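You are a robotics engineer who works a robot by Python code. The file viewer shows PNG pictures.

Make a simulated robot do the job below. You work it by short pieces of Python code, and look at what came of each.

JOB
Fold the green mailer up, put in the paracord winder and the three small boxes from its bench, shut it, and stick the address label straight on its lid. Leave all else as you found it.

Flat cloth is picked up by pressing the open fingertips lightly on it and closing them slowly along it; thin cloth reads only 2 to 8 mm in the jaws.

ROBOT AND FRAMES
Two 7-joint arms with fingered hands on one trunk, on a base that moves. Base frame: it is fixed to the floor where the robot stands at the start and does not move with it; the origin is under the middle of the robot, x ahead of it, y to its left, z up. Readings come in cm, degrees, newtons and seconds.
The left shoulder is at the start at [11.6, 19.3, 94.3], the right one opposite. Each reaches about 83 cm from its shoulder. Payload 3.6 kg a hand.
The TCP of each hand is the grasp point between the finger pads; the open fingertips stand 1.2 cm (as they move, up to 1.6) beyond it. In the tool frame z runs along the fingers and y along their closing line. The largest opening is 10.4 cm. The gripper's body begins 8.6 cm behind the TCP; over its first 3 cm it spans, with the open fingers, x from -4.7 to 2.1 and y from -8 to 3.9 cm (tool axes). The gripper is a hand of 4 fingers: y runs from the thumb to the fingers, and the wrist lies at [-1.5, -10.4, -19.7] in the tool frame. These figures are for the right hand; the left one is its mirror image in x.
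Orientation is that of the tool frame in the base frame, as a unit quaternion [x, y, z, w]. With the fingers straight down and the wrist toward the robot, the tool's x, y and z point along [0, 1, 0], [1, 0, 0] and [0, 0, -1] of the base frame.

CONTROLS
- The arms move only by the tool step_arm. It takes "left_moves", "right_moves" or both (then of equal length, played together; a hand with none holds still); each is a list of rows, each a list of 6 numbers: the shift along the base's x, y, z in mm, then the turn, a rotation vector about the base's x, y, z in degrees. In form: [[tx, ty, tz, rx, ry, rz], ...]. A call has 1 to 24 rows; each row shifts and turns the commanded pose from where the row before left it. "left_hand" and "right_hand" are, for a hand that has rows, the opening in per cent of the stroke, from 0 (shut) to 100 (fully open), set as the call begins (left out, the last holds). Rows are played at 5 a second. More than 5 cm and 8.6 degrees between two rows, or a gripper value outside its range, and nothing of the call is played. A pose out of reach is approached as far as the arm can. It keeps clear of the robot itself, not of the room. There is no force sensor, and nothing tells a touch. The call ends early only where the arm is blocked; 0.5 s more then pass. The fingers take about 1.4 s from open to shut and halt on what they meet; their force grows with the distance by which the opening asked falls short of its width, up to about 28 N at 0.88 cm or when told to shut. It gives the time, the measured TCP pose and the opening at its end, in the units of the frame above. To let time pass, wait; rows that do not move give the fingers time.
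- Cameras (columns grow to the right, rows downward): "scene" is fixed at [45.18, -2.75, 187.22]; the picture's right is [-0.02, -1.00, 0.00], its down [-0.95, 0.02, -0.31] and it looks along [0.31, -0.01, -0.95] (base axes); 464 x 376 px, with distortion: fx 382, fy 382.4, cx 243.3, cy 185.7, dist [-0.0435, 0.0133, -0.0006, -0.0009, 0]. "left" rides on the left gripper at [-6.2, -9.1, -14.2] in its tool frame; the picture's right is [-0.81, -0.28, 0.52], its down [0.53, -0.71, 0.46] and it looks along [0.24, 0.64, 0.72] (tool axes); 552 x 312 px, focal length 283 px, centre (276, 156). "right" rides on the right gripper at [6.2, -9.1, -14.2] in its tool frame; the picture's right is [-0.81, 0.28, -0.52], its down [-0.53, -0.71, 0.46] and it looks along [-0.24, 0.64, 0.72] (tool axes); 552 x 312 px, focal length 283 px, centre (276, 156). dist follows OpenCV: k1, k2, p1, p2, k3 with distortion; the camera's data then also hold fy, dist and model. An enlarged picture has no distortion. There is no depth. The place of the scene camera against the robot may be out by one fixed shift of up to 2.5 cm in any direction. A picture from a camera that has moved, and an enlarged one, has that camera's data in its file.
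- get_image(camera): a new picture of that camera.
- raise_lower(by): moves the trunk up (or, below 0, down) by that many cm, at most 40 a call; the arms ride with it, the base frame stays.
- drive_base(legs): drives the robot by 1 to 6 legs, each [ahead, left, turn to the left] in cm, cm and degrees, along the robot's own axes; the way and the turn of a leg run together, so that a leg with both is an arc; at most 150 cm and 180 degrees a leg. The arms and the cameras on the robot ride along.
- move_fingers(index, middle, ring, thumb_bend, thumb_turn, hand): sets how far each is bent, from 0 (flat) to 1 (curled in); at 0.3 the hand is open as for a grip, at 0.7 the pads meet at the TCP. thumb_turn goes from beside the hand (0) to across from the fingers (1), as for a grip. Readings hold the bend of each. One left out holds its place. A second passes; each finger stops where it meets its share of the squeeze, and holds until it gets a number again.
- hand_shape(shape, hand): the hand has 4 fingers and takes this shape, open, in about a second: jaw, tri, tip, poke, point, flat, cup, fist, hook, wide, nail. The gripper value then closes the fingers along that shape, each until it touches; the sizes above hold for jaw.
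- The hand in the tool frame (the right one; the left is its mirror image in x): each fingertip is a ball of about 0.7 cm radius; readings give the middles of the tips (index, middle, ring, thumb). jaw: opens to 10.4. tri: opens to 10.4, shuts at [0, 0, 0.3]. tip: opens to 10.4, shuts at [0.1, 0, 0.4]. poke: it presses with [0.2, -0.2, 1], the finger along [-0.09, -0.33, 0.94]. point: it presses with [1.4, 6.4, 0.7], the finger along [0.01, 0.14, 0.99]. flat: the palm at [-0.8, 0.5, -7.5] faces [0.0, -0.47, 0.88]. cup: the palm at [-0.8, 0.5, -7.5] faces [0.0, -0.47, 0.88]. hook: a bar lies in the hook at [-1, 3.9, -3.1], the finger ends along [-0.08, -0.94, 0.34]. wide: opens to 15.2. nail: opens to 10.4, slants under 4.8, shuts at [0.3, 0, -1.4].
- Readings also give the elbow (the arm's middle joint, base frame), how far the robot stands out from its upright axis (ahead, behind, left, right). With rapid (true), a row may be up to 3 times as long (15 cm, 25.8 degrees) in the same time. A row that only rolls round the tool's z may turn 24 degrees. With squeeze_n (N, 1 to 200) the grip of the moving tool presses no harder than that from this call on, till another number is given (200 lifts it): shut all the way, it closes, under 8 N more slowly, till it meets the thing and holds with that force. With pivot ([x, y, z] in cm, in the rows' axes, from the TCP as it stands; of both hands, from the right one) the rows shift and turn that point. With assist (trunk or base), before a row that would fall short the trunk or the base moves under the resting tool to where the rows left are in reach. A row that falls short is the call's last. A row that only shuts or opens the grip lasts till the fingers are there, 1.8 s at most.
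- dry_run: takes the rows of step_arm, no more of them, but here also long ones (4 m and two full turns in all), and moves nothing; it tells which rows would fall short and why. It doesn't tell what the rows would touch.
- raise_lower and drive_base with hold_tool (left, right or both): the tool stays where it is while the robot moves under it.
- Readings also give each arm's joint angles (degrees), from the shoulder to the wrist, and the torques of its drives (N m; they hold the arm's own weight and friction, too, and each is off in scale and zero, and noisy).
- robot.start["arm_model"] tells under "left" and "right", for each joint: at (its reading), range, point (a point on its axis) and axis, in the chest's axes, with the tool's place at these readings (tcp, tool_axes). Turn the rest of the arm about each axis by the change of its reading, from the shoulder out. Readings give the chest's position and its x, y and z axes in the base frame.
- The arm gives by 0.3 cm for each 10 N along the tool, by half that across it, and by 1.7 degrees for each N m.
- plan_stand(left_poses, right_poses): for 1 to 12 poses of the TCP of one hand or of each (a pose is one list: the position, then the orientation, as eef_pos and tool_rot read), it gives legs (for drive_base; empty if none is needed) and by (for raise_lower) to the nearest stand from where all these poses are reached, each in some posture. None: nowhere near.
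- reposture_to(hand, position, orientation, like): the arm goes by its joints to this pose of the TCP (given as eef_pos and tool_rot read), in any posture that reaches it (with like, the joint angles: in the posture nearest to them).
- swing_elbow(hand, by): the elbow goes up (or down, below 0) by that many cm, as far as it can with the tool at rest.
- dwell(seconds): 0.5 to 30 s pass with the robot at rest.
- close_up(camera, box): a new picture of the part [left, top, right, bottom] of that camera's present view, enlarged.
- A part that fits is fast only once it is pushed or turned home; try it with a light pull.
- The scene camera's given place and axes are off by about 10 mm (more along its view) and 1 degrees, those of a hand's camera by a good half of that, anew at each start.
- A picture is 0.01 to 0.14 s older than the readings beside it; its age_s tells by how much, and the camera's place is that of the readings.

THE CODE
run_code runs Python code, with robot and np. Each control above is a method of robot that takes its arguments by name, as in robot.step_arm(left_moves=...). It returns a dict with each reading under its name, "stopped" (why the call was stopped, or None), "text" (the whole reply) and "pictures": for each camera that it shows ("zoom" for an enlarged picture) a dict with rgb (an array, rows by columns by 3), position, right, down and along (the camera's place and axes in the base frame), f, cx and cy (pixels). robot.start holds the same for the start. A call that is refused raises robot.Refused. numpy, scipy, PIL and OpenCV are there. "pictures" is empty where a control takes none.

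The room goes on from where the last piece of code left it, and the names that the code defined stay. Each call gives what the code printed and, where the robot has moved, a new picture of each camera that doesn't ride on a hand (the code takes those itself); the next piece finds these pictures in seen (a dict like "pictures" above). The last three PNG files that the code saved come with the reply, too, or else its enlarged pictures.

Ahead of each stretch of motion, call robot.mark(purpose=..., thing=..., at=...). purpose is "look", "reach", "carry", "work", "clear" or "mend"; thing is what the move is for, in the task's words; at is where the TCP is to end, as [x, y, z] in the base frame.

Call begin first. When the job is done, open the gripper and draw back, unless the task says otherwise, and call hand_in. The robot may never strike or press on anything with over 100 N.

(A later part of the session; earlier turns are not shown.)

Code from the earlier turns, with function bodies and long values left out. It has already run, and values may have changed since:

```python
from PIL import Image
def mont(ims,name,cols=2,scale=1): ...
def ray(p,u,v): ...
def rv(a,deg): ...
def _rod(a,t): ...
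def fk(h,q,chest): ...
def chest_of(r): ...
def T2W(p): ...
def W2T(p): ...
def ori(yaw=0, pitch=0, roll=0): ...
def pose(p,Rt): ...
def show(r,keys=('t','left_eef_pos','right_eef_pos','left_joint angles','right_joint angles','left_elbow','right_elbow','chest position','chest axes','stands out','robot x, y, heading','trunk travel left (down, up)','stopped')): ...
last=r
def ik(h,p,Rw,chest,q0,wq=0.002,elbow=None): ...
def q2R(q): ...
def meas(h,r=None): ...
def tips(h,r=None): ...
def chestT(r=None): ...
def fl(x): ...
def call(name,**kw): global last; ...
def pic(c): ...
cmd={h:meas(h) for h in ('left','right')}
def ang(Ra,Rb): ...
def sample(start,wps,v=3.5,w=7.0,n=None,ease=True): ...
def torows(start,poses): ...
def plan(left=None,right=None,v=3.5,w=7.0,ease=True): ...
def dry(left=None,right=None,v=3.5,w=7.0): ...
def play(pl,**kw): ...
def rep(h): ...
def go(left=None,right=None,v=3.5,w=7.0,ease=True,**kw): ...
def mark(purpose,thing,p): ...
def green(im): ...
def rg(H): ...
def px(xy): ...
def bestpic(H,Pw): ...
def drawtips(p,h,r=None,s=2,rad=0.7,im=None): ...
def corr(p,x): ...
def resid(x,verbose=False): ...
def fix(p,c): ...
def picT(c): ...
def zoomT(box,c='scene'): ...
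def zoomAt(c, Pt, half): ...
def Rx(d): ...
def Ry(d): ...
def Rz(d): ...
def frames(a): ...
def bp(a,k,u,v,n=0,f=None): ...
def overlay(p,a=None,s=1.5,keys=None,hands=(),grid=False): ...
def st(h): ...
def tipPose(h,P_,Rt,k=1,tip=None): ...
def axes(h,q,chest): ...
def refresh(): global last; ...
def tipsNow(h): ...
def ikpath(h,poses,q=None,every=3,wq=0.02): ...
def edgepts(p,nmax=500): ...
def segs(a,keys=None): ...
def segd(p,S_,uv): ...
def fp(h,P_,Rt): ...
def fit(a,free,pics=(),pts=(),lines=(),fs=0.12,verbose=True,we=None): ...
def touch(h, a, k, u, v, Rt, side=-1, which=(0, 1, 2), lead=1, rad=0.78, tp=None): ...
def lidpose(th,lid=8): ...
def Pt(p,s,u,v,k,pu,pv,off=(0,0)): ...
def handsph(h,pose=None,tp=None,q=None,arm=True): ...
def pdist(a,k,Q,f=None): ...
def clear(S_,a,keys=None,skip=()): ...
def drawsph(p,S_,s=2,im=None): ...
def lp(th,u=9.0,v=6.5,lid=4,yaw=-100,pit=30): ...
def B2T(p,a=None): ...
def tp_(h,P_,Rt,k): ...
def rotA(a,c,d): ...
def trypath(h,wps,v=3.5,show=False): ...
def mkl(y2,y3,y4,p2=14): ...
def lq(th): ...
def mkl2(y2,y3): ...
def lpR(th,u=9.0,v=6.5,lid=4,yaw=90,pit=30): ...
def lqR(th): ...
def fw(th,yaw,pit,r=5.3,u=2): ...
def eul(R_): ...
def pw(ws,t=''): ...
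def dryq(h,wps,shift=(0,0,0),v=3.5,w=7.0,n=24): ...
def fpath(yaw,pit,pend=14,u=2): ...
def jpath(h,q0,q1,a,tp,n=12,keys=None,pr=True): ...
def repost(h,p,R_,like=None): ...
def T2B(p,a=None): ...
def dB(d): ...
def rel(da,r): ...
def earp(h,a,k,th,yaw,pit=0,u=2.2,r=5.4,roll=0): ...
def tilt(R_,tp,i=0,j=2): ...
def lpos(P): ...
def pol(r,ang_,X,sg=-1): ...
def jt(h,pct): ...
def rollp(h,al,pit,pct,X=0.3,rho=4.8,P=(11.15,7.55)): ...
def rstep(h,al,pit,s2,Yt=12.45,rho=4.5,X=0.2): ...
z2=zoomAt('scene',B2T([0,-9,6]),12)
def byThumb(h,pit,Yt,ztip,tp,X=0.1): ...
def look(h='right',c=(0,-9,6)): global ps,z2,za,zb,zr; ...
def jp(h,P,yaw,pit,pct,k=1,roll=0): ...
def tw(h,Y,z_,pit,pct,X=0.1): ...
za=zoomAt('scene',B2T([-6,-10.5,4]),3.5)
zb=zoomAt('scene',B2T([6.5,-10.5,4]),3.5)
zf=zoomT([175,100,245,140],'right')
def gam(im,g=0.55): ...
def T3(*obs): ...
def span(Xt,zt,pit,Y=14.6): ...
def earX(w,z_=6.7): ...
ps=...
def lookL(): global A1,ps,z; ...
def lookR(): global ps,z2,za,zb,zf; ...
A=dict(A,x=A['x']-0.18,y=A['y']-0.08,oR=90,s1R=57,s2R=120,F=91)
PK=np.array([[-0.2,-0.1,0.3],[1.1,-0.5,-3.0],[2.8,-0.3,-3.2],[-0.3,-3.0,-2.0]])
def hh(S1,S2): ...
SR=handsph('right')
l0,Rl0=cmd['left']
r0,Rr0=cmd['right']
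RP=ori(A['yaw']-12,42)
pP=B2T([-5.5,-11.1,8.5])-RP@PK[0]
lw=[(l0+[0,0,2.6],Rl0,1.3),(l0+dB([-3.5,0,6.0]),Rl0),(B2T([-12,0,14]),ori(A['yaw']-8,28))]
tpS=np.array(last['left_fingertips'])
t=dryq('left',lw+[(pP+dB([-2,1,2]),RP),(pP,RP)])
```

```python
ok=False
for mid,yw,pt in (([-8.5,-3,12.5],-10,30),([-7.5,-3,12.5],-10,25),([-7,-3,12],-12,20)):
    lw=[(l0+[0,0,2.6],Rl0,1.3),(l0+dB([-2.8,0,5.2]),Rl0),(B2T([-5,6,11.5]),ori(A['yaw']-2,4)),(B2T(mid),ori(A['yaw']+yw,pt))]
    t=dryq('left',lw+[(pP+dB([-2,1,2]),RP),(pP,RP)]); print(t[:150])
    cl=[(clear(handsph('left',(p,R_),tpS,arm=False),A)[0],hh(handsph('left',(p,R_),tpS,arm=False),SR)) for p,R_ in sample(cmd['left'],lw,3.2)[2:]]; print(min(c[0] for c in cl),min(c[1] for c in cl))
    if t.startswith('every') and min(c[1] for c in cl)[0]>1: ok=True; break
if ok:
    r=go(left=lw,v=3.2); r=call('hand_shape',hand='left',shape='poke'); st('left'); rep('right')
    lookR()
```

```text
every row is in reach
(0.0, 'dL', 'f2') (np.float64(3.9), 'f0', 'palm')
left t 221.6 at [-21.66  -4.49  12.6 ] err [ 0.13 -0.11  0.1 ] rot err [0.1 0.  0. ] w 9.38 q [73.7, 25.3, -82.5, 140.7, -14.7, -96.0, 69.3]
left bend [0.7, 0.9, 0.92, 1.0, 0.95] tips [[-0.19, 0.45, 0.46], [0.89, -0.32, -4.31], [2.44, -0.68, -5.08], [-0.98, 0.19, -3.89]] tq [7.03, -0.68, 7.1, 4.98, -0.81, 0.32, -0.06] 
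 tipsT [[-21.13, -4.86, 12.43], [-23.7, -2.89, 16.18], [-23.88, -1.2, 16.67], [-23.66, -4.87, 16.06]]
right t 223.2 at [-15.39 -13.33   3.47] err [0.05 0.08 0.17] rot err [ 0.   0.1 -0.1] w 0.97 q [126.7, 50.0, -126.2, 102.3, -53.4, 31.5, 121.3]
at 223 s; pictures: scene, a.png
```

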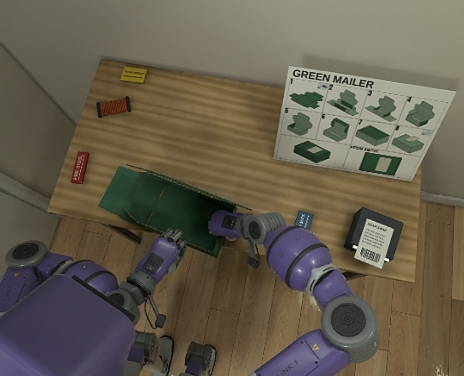

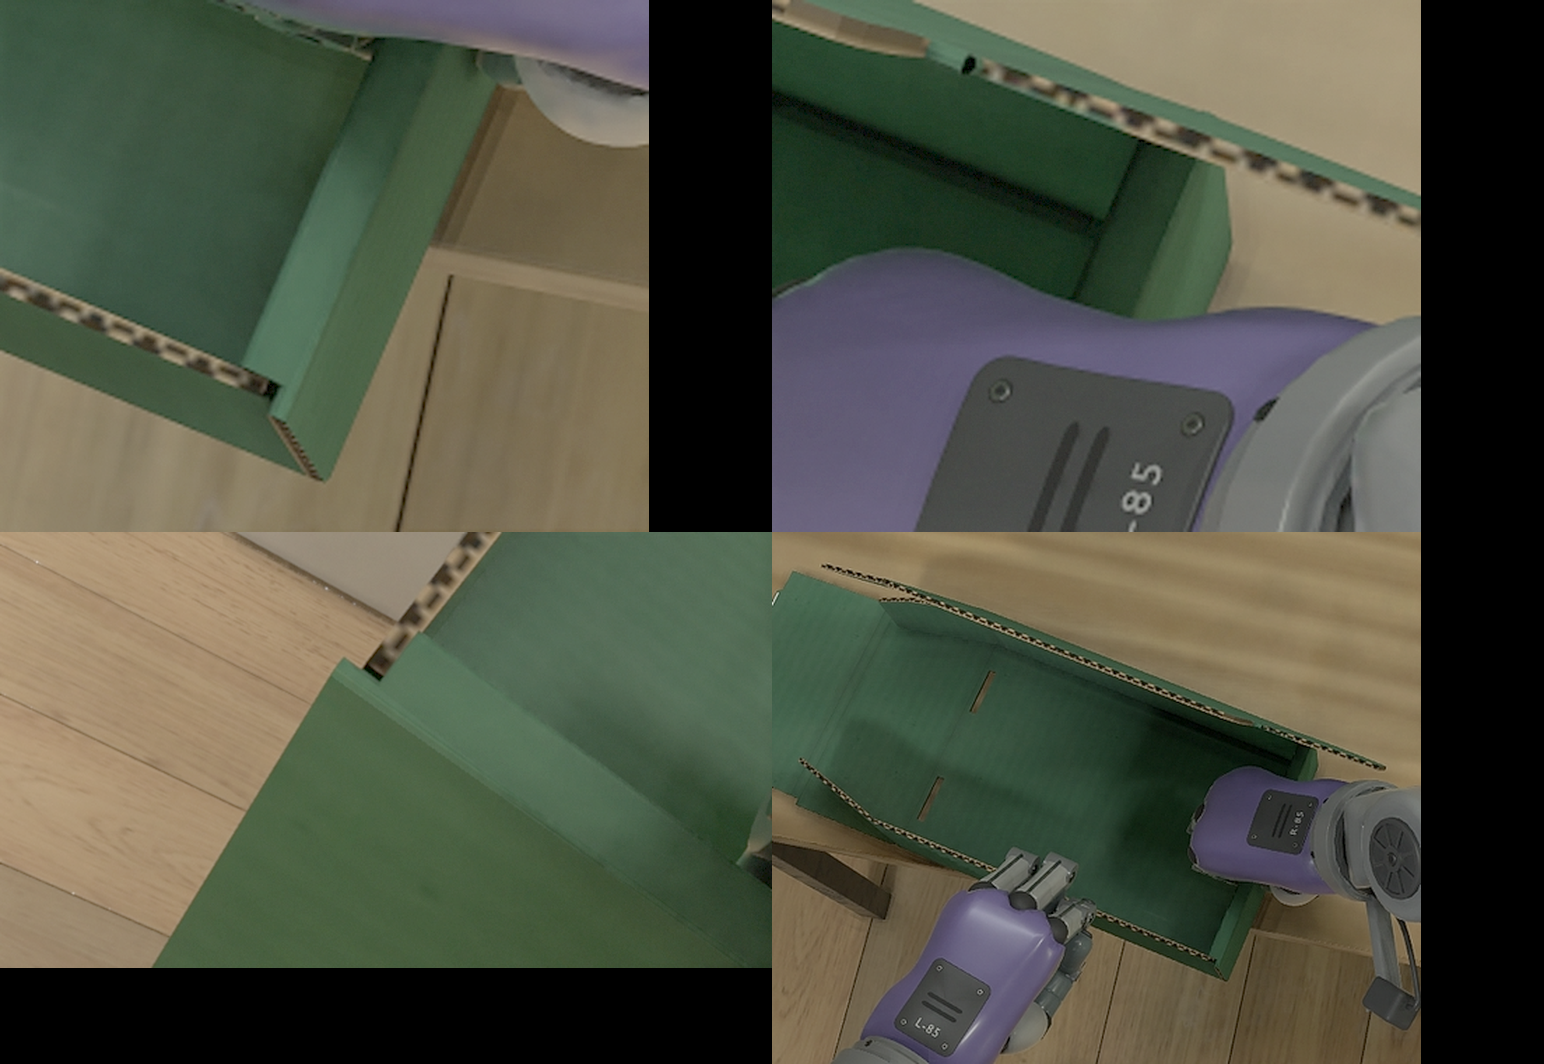

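```python
A=fit(dict(rotA(A,B2T([0,-11,0])[:2],-2.3),eFL=12,eBL=14),['x','y','yaw','F','B','lid','eFL','eBL'],[z2,ps[0],ps[1]])
S2,e=T3((za,(243,365),1.4),(zf,(423,102),1.4)); S1,e1=T3((za,(281,384),1.4),(zf,(380,150),1.4)); print(T2B(S2).round(2),e,T2B(S1).round(2),e1)
PK=np.array(last['left_fingertips']); SR=handsph('right')
tgt=S2+dB([1.75,-0.08,0]); print(T2B(tgt))
RP=ori(A['yaw']-10,38)
def pk(dz): return tgt+[0,0,0.68+dz]-RP@PK[0],RP
S_=handsph('left',pk(-0.5),PK,arm=False); print(hh(S_,SR),clear(S_,A)[:4])
lw=[(pk(1.5)[0]+dB([-1.5,1.0,0.5]),RP,2.5),pk(0.7)+(1.2,)]
t=dryq('left',lw+[pk(-0.8)]); print(t)
if t.startswith('every'):
    r=go(left=lw); print(T2B(tips('left')).round(2))
    lookR(); mont([gam(overlay(za,None,1.4,hands=['left'])),gam(overlay(ps[1],None,1.4,hands=['left'])),gam(overlay(zf,None,1.4,hands=['left'])),gam(overlay(ps[0],A,1.4),0.75)],'a.png')
```

```text
{'x': -12.34, 'y': -2.84, 'yaw': -10.7, 'F': 93.53, 'B': 90.86, 'lid': 12.89, 'eFL': 7.19, 'eBL': 12.98} median res 0.046 n 900
[ -7.17 -10.48   7.64] [0.02, 0.02] [ -7.21 -11.01   7.28] [0.01, 0.01]
[ -5.42 -10.56   7.64]
(np.float64(0.8), 'f1', 'palm') [(-0.3, 'iR', 'f0'), (-0.3, 'sR', 'f0'), (0.3, 'oR', 'f0'), (0.5, 'eFR', 'f0')]
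every row is in reach
left t 224.9 at [-20.08 -11.84   9.23] err [ 0.07 -0.03  0.13] rot err [0.3 0.1 0. ] w 0.01 q [71.8, 16.0, -90.3, 124.5, -28.8, -86.2, 75.1]
[[ -5.9  -10.48   8.94]
 [ -8.9   -8.8   12.68]
 [ -9.37  -7.11  13.18]
 [ -8.8  -10.38  12.28]]
at 225 s; pictures: scene, a.png
```

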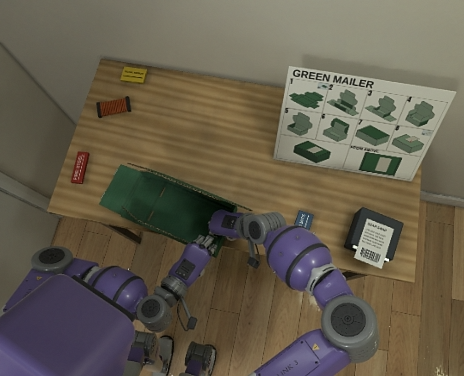

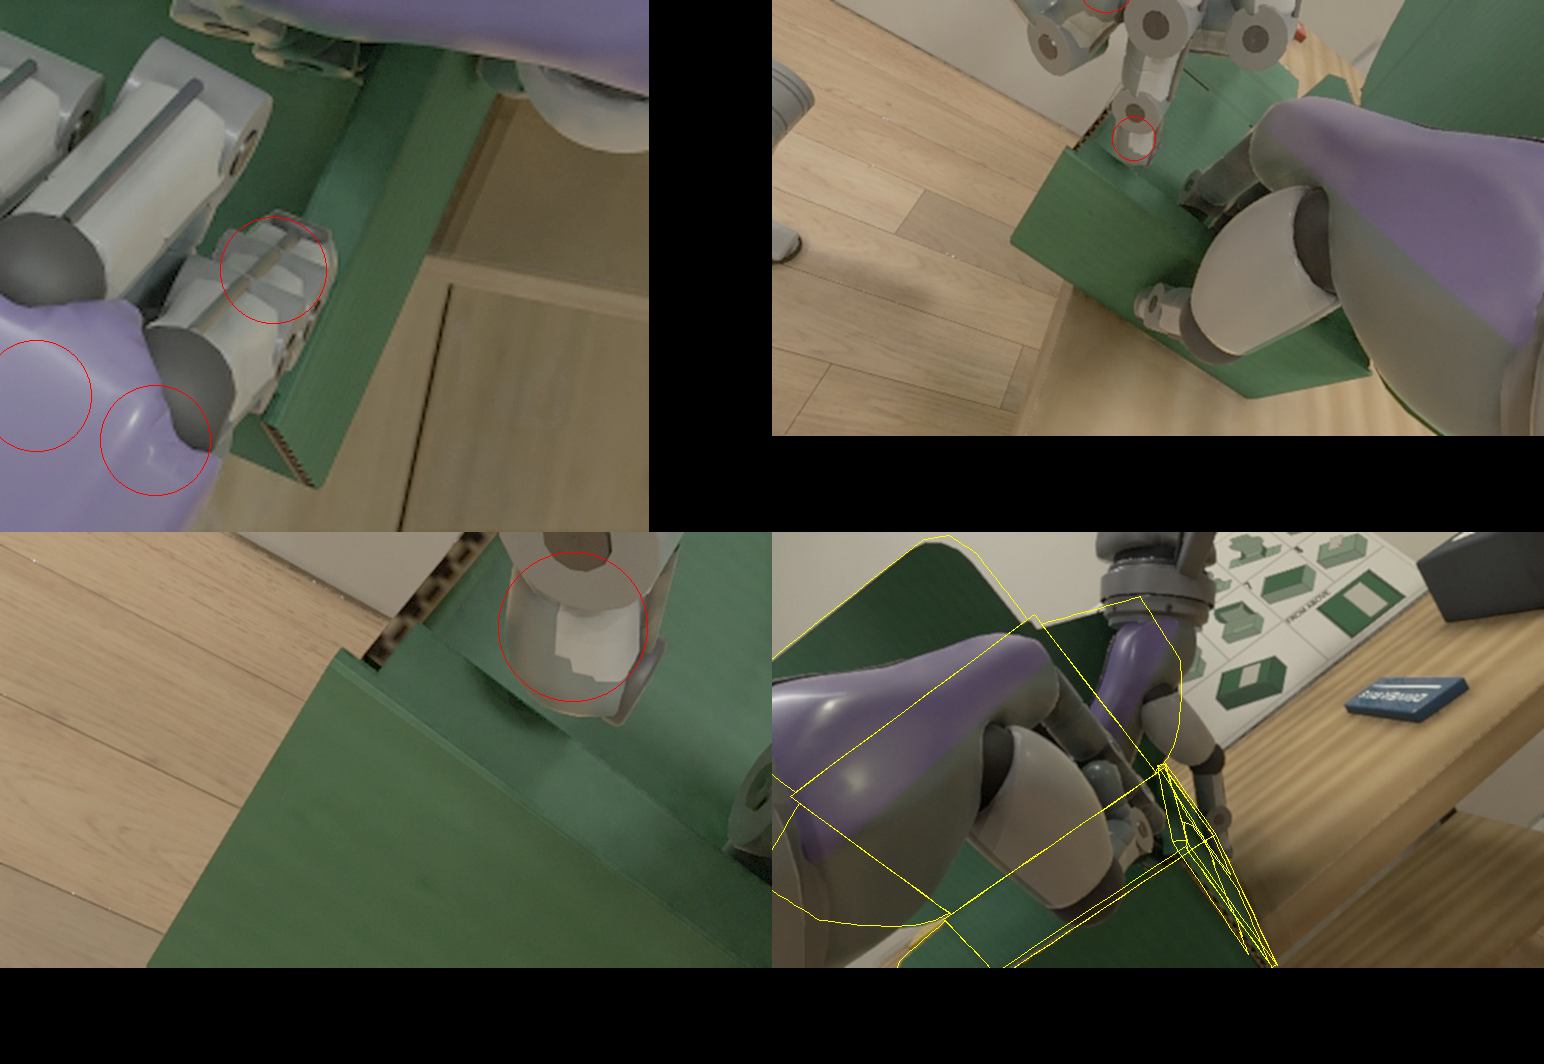

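```python
l0,Rl0=cmd['left']; r0,Rr0=cmd['right']
mark('work','green mailer: press top of right inner wall down',l0+[0,0,-1.5])
Ls=[(l0+dB([0.3,-0.12,-0.45]),Rl0),(l0+dB([0.4,-0.15,-0.8]),Rl0),(l0+dB([0.4,-0.15,-1.1]),Rl0),(l0+dB([0.4,-0.15,-1.35]),Rl0),(l0+dB([0.4,-0.15,-1.5]),Rl0),(l0+dB([0.4,-0.15,-1.5]),Rl0)]
r=play({'left':Ls,'right':[(r0+[0,0,-0.1],Rr0)]*6},right_hand=0,squeeze_n=11); print(T2B(tips('left')).round(2)[0]); st('left'); st('right')
print([l for l in r['text'].split('\n') if not l.startswith(('left','right','chest','t:','trunk','robot x','stands'))])
lookR(); mont([gam(overlay(za,None,1.4,hands=['left'])),gam(overlay(zb,None,1.4)),gam(overlay(zf,None,1.4,hands=['left'])),gam(overlay(ps[0],None,1.4),0.75)],'a.png')
```

```text
left t 226.5 at [-19.9  -12.17   8.27] err [-0.11 -0.15  0.67] rot err [-0.4 -0.5 -0.5] w 0.01 q [71.4, 16.1, -91.3, 122.6, -30.3, -84.3, 76.9]
right t 226.5 at [-15.36 -13.3    3.44] err [0.09 0.11 0.24] rot err [ 0.1 -0.3 -0.1] w 1.17 q [126.6, 50.0, -126.3, 102.2, -53.5, 31.2, 121.3]
[ -5.44 -10.76   8.11]
left bend [0.7, 0.93, 0.95, 1.0, 1.0] tips [[-0.13, 0.12, 0.3], [0.96, -0.39, -4.66], [2.55, -0.68, -5.52], [-0.58, -0.34, -4.13]] tq [5.07, 1.43, 3.74, 0.29, 1.18, -1.13, -0.23] 
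 tipsT [[-19.68, -12.4, 8.11], [-22.54, -10.11, 11.67], [-22.68, -8.35, 12.15], [-22.75, -11.68, 11.29]]
right bend [0.68, 0.7, 0.69, 0.66, 1.0] tips [[0.62, 1.17, 0.27], [-1.07, 1.02, 0.28], [-2.82, 0.83, 0.06], [0.09, -0.95, 0.2]] tq [8.68, -0.88, 5.68, 1.07, 0.24, 0.31, 0.13] 
 tipsT [[-15.8, -12.05, 3.19], [-14.15, -12.44, 3.18], [-12.45, -12.87, 3.41], [-15.58, -14.22, 3.22]]
[]
at 226 s; pictures: scene, a.png
```

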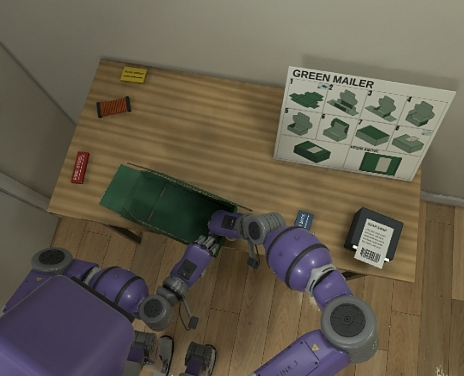

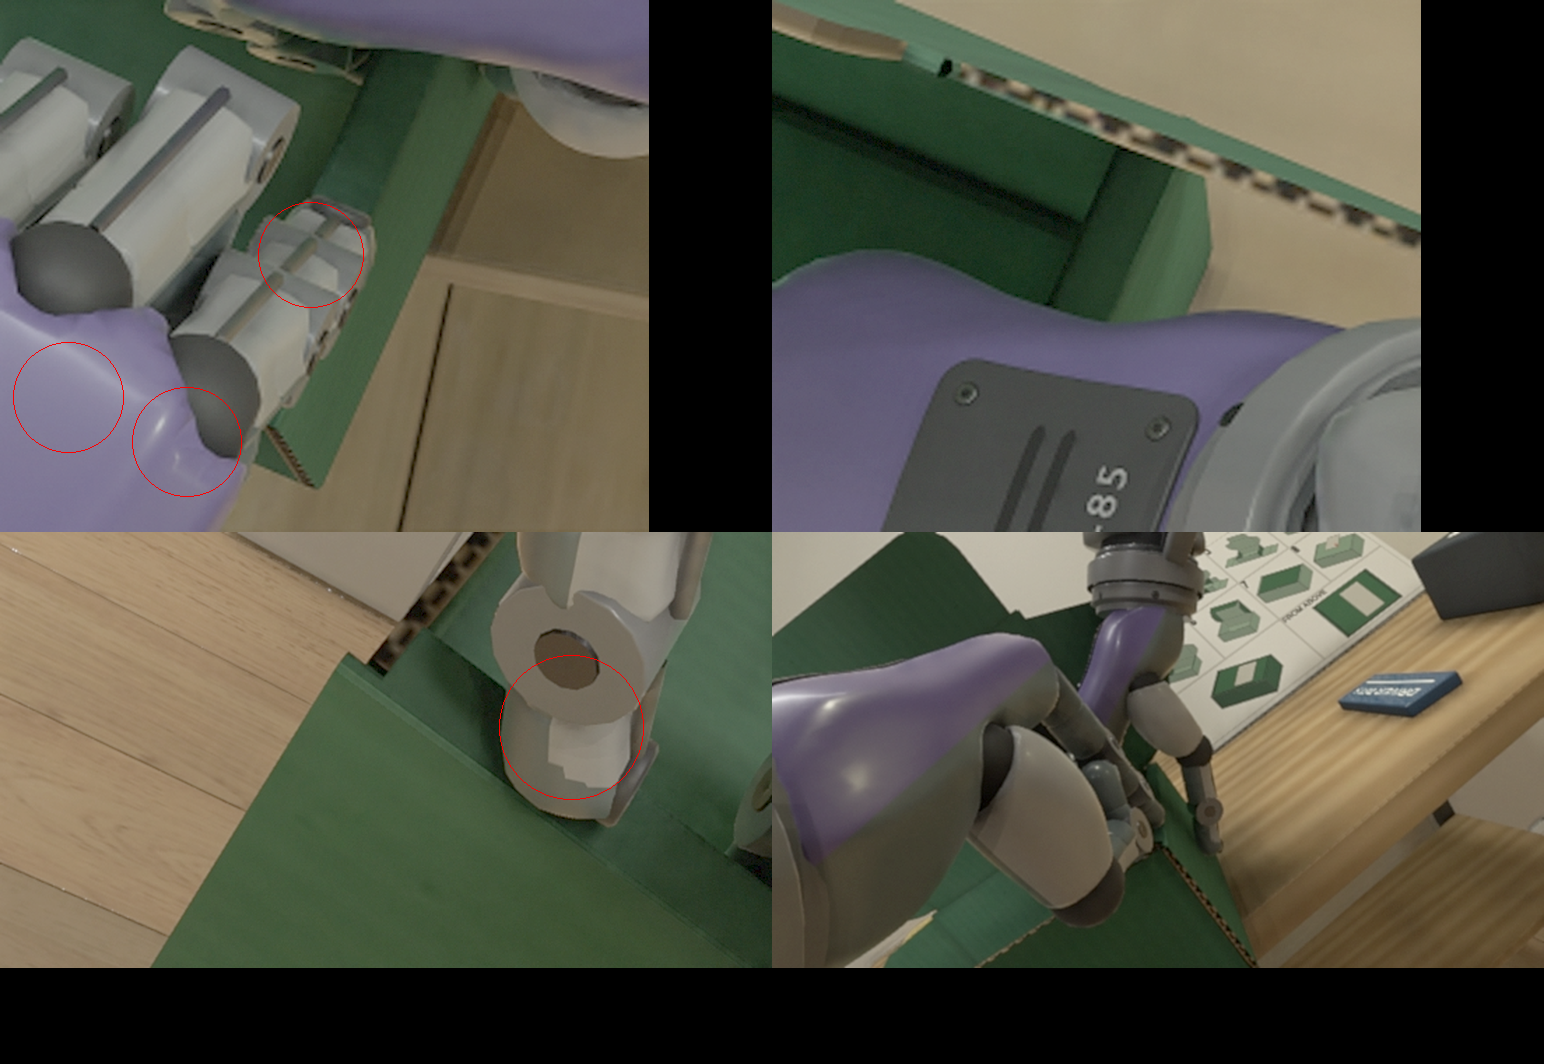

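```python
def onX(p,uv,s,X):
    o,d=ray(p,uv[0]/s,uv[1]/s); ob=T2B(o); db=d@Rz(A['yaw']); return ob+db*(X-ob[0])/db[0]
zg=zoomT([200,90,254,121],'right')
print(zg['rgb'].shape, T2B(zg['position']))
im=gam(overlay(zg,None,2.0)); Image.fromarray(im).save('a.png')
```

```text
(312, 552, 3) [ -6.72 -20.5   17.28]
at 226 s; pictures: a.png
```

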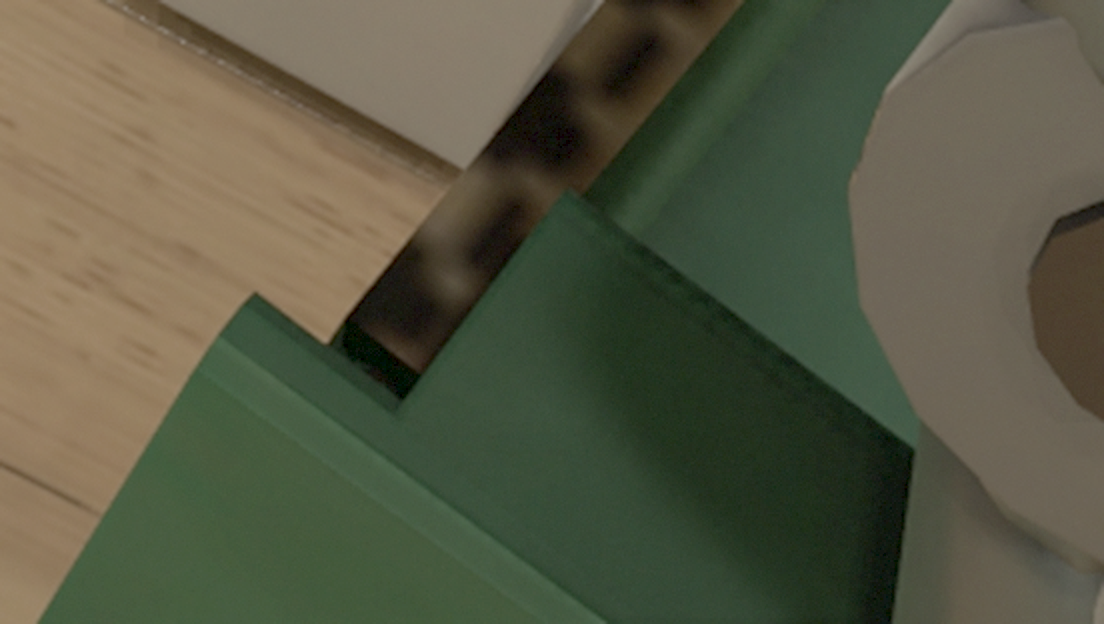

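```python
zs=zoomAt('scene',B2T([0,11,0]),9)
zt=zoomAt('scene',B2T([4.5,-11,7]),2.5)
zl=zoomT([250,170,370,238],'left')
mont([gam(overlay(zs,A,1.6)),gam(overlay(zs,None,1.6)),gam(overlay(zt,None,1.6)),gam(overlay(zl,None,1.35))],'a.png')
```

```text
at 226 s; pictures: a.png
```

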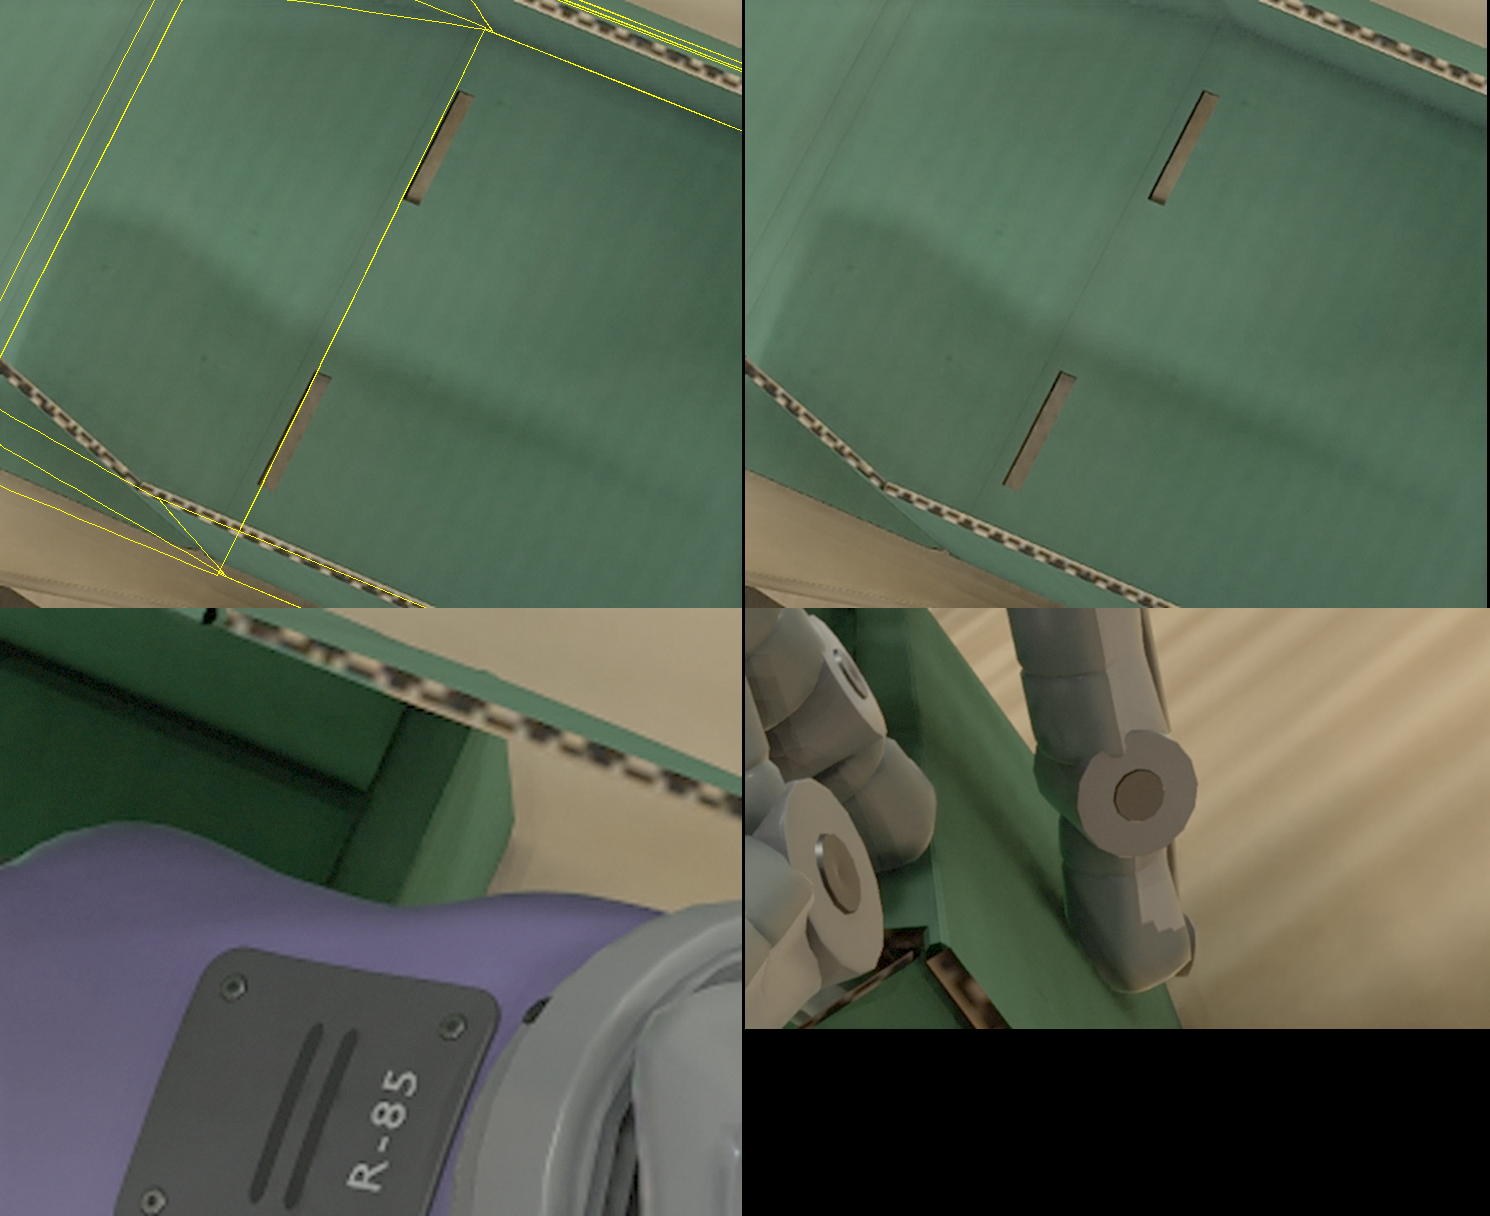

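```python
l0,Rl0=cmd['left']; r0,Rr0=cmd['right']
mark('carry','green mailer: further onto the bench',r0+[3,0,0])
dl=np.array([-0.1,-0.12,0.42]); dr=np.array([0.05,0.05,0.2])
xs=(0,0.3,0.9,1.6,2.3,2.8,3.0)
r=play({'left':[(l0+dl+[x,0,0],Rl0) for x in xs],'right':[(r0+dr+[x,0,0],Rr0) for x in xs]})
ps=[picT(c) for c in ('left','right')]; z2=zoomAt('scene',B2T([2,0,5]),22)
A=fit(dict(A,x=A['x']+2.3,y=A['y']+0.3,yaw=A['yaw']+2,F=92,eFL=14),['x','y','yaw','F','B','lid','eFL','eBL'],[z2,ps[0],ps[1]])
print(T2B(tips('left')).round(2)[0],T2B(tips('right')).round(2).tolist())
zl=zoomT([250,170,370,238],'left'); zf=zoomT([140,80,300,170],'right')
mont([gam(overlay(z2,A,1.5)),gam(overlay(zl,None,1.5)),gam(overlay(zf,None,1.5)),gam(overlay(ps[1],A,1.5))],'a.png')
```

```text
left t 228.3 at [-16.89 -12.27   8.26] err [ 0.01 -0.12  0.24] rot err [ 0.1 -0.  -0.2] w 0.01 q [73.7, 16.4, -88.8, 119.0, -26.5, -80.4, 77.2]
right t 228.3 at [-12.35 -13.49   3.55] err [ 0.04 -0.14  0.15] rot err [-0.1  0.2 -0.2] w 0.98 q [123.7, 46.9, -122.3, 94.3, -49.6, 35.4, 117.3]
{'x': -8.62, 'y': -2.77, 'yaw': -15.05, 'F': 84.55, 'B': 95.46, 'lid': 6.74, 'eFL': -0.28, 'eBL': 7.2} median res 0.04 n 843
[ -5.11 -11.55   8.09] [[-1.58, -10.29, 3.18], [0.07, -10.38, 3.36], [1.81, -10.19, 3.51], [-0.96, -12.23, 3.27]]
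at 228 s; pictures: scene, a.png
```

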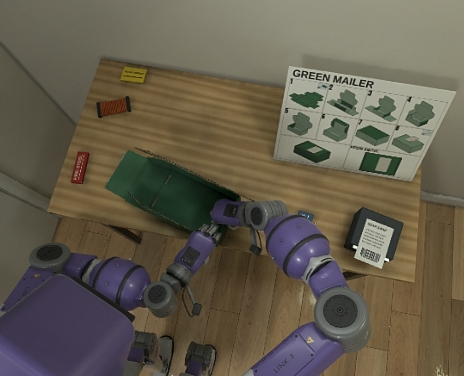

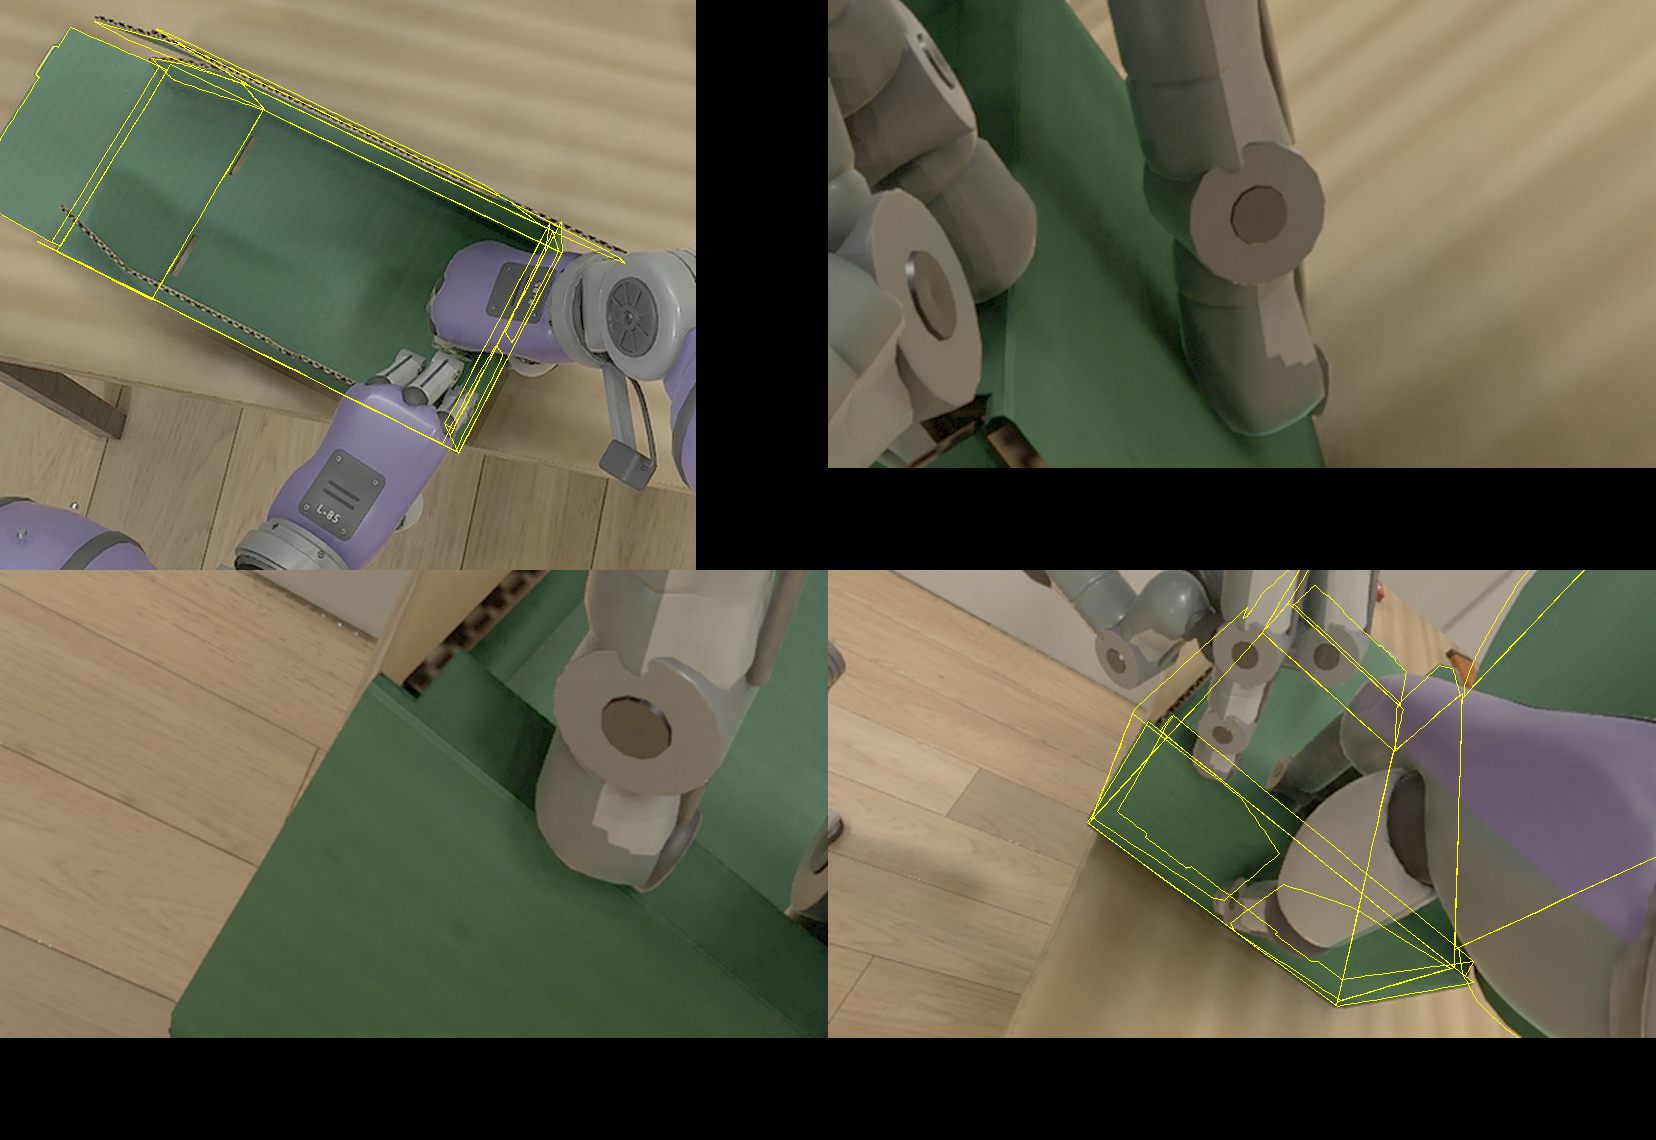

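```python
A=fit(dict(A,F=92,B=91,lid=13,eFL=14,eBL=13),['x','y','yaw','F','B','lid','eFL','eBL'],[z2,ps[1]],[Pt(z2,1.5,459,452,'oR',-7.52,0),Pt(ps[1],1.5,262,252,'oR',-7.52,0),Pt(ps[1],1.5,512,436,'oR',7.52,0)])
C,e=T3((zl,(176,421),1.5),(zf,(372,116),1.5)); print('outer top corner',T2B(C).round(2),e)
C2,e=T3((zl,(163,396),1.5),(zf,(416,128),1.5)); print('s1',T2B(C2).round(2),e)
print(T2B(tips('left')).round(2)[0],T2B(tips('right')).round(2).tolist())
mont([gam(overlay(z2,A,1.5)),gam(overlay(zl,A,1.5,hands=['left'],keys=['oR','sR','F'])),gam(overlay(zf,A,1.5,hands=['left'],keys=['oR','sR','F'])),gam(overlay(ps[1],A,1.5))],'a.png')
```

```text
{'x': -8.58, 'y': -2.76, 'yaw': -14.98, 'F': 92.33, 'B': 89.56, 'lid': 11.94, 'eFL': 11.32, 'eBL': 14.88} median res 0.014 n 606
outer top corner [ -7.64 -11.45   7.23] [0.02, 0.02]
s1 [ -7.26 -11.35   7.34] [0.01, 0.01]
[ -5.16 -11.56   8.09] [[-1.63, -10.31, 3.18], [0.03, -10.4, 3.36], [1.77, -10.22, 3.51], [-1.01, -12.25, 3.27]]
at 228 s; pictures: a.png
```

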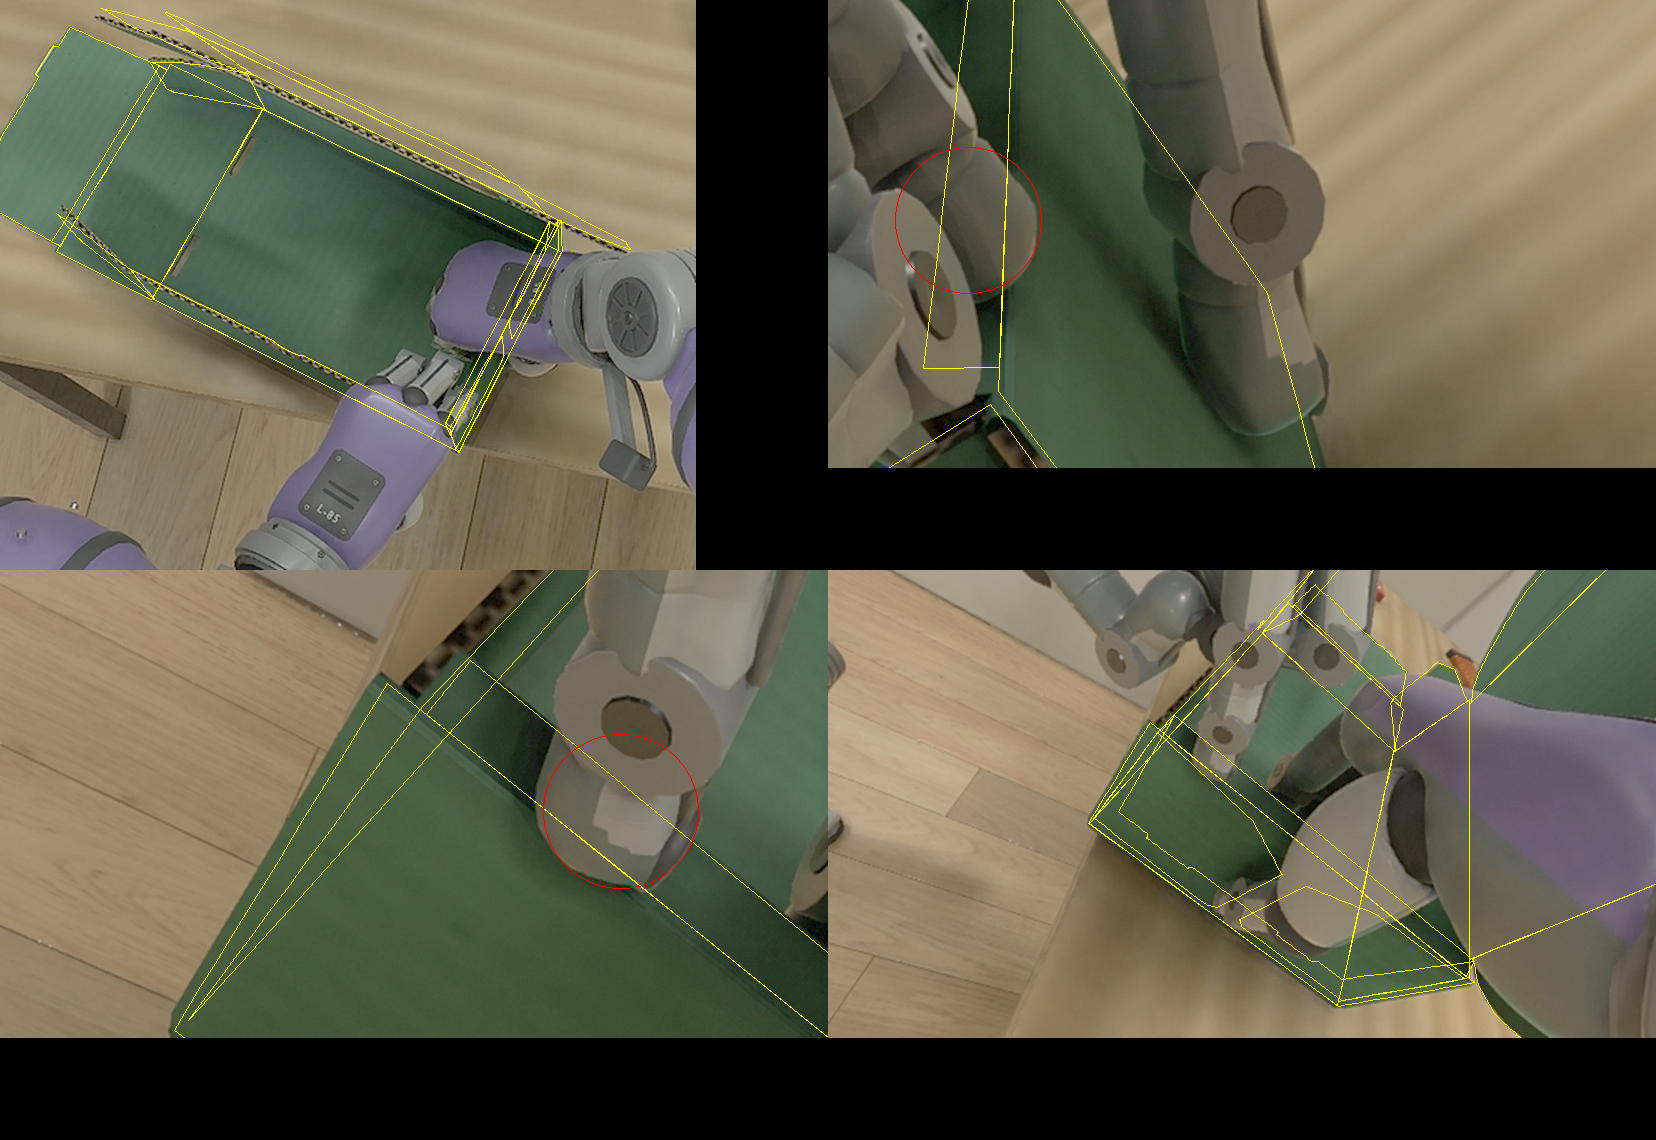

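```python
l0,Rl0=cmd['left']; r0,Rr0=cmd['right']
tip=T2B(tips('left'))[0]; err=meas('left')[0]-l0
def lt(X,Y,z_): return (l0+err+dB(np.array([X,Y,z_])-tip),Rl0)
Ls=[lt(-5.15,-11.4,8.6),lt(-5.05,-10.85,8.75),lt(-5.0,-10.72,8.45),lt(-5.0,-10.72,8.0),lt(-4.95,-10.72,7.6),lt(-4.9,-10.72,7.35),lt(-4.9,-10.72,7.35)]
Rn=ori(A['yaw']+90,1); rn=B2T([T2B(r0)[0],-11.2,r0[2]])
Rs_=sample(cmd['right'],[(rn,Rn)],n=3); Rs_=Rs_+[Rs_[-1]]*4
mark('work','green mailer: press top of right inner wall down',Ls[-1][0])
r=play({'left':Ls,'right':Rs_}); print(T2B(tips('left')).round(2)[0],T2B(tips('right')).round(2).tolist())
def lookS():
    global ps,zl,zf,z2
    ps=[picT(c) for c in ('left','right')]; z2=zoomAt('scene',B2T([0,-9,5]),10)
    zl=zoomT([250,170,370,238],'left'); zf=zoomT([140,80,300,170],'right')
    mont([gam(overlay(z2,None,1.5)),gam(overlay(zl,None,1.5)),gam(overlay(zf,None,1.5)),gam(overlay(ps[1],None,1.5))],'a.png')
lookS()
```

```text
left t 230.2 at [-16.44 -11.43   8.09] err [-0.02  0.09  0.57] rot err [-0.1 -0.3 -0. ] w 0.01 q [74.0, 17.9, -88.9, 119.2, -26.7, -79.4, 78.1]
right t 230.2 at [-12.26 -13.36   3.53] err [ 0.13 -0.03  0.13] rot err [-0.2 -0.1  0.2] w 0.89 q [126.6, 47.3, -126.5, 97.5, -52.7, 29.0, 125.9]
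[ -4.95 -10.67   7.93] [[-1.43, -10.23, 3.21], [0.28, -10.21, 3.35], [1.93, -10.37, 3.51], [-0.79, -12.21, 3.19]]
at 230 s; pictures: scene, a.png
```

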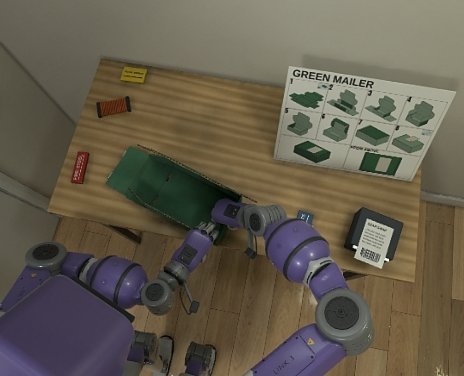

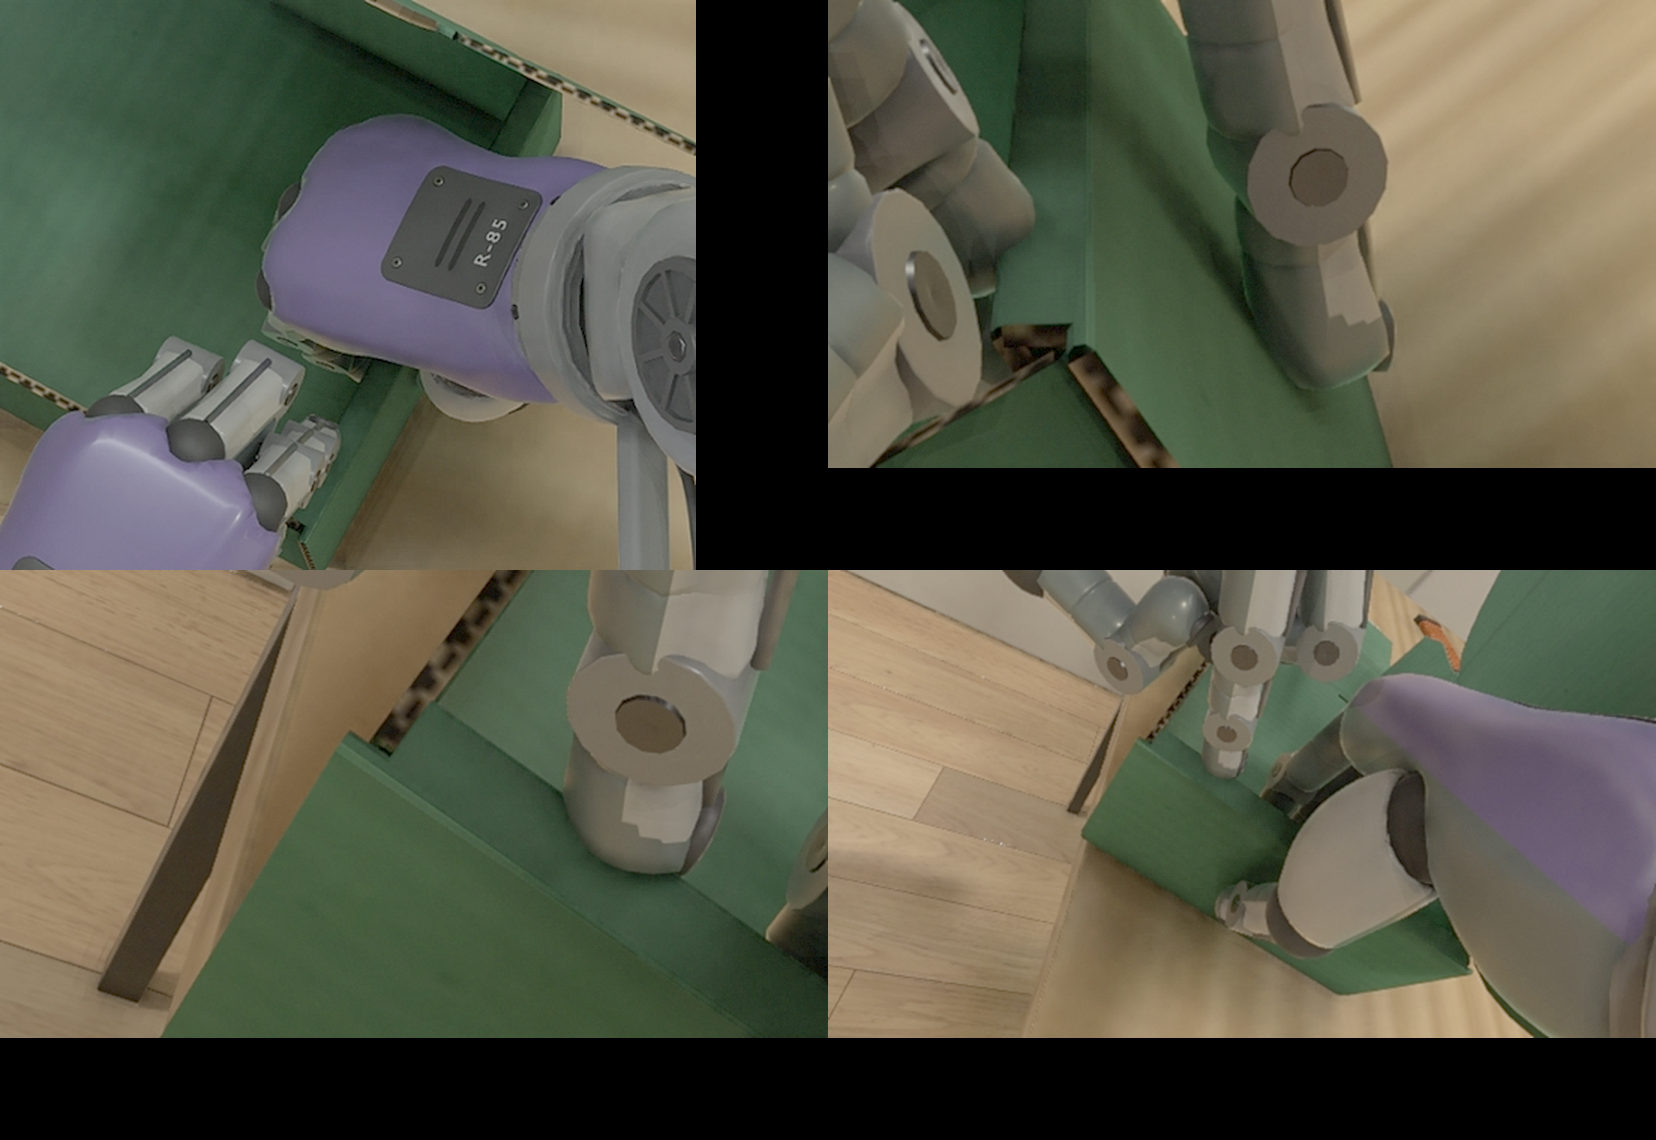

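```python
for nm,o in (('s2',[(zl,(166,328),1.5),(zf,(437,130),1.5)]),('s1',[(zl,(243,325),1.5),(zf,(390,185),1.5)]),('outer',[(zl,(252,346),1.5),(zf,(347,164),1.5)]),('tip',[(zl,(125,213),1.5),(zf,(640,225),1.5)])):
    P,e=T3(*o); print(nm,T2B(P).round(2),e)
zl3=zoomT([262,205,302,228],'left'); zg=zoomT([198,96,244,122],'right')
mont([gam(overlay(zl3,None,1.5),0.5),gam(overlay(zg,None,1.5),0.5)],'a.png'); print(T2B(ps[0]['position']),T2B(ps[1]['position']))
```

```text
s2 [ -7.04 -10.95   7.73] [0.04, 0.04]
s1 [ -7.11 -11.53   7.41] [0.04, 0.04]
outer [ -7.52 -11.58   7.38] [0.04, 0.04]
tip [ -5.07 -10.77   8.13] [0.03, 0.03]
[-22.49 -15.52  13.64] [ -7.06 -20.48  17.28]
at 230 s; pictures: a.png
```

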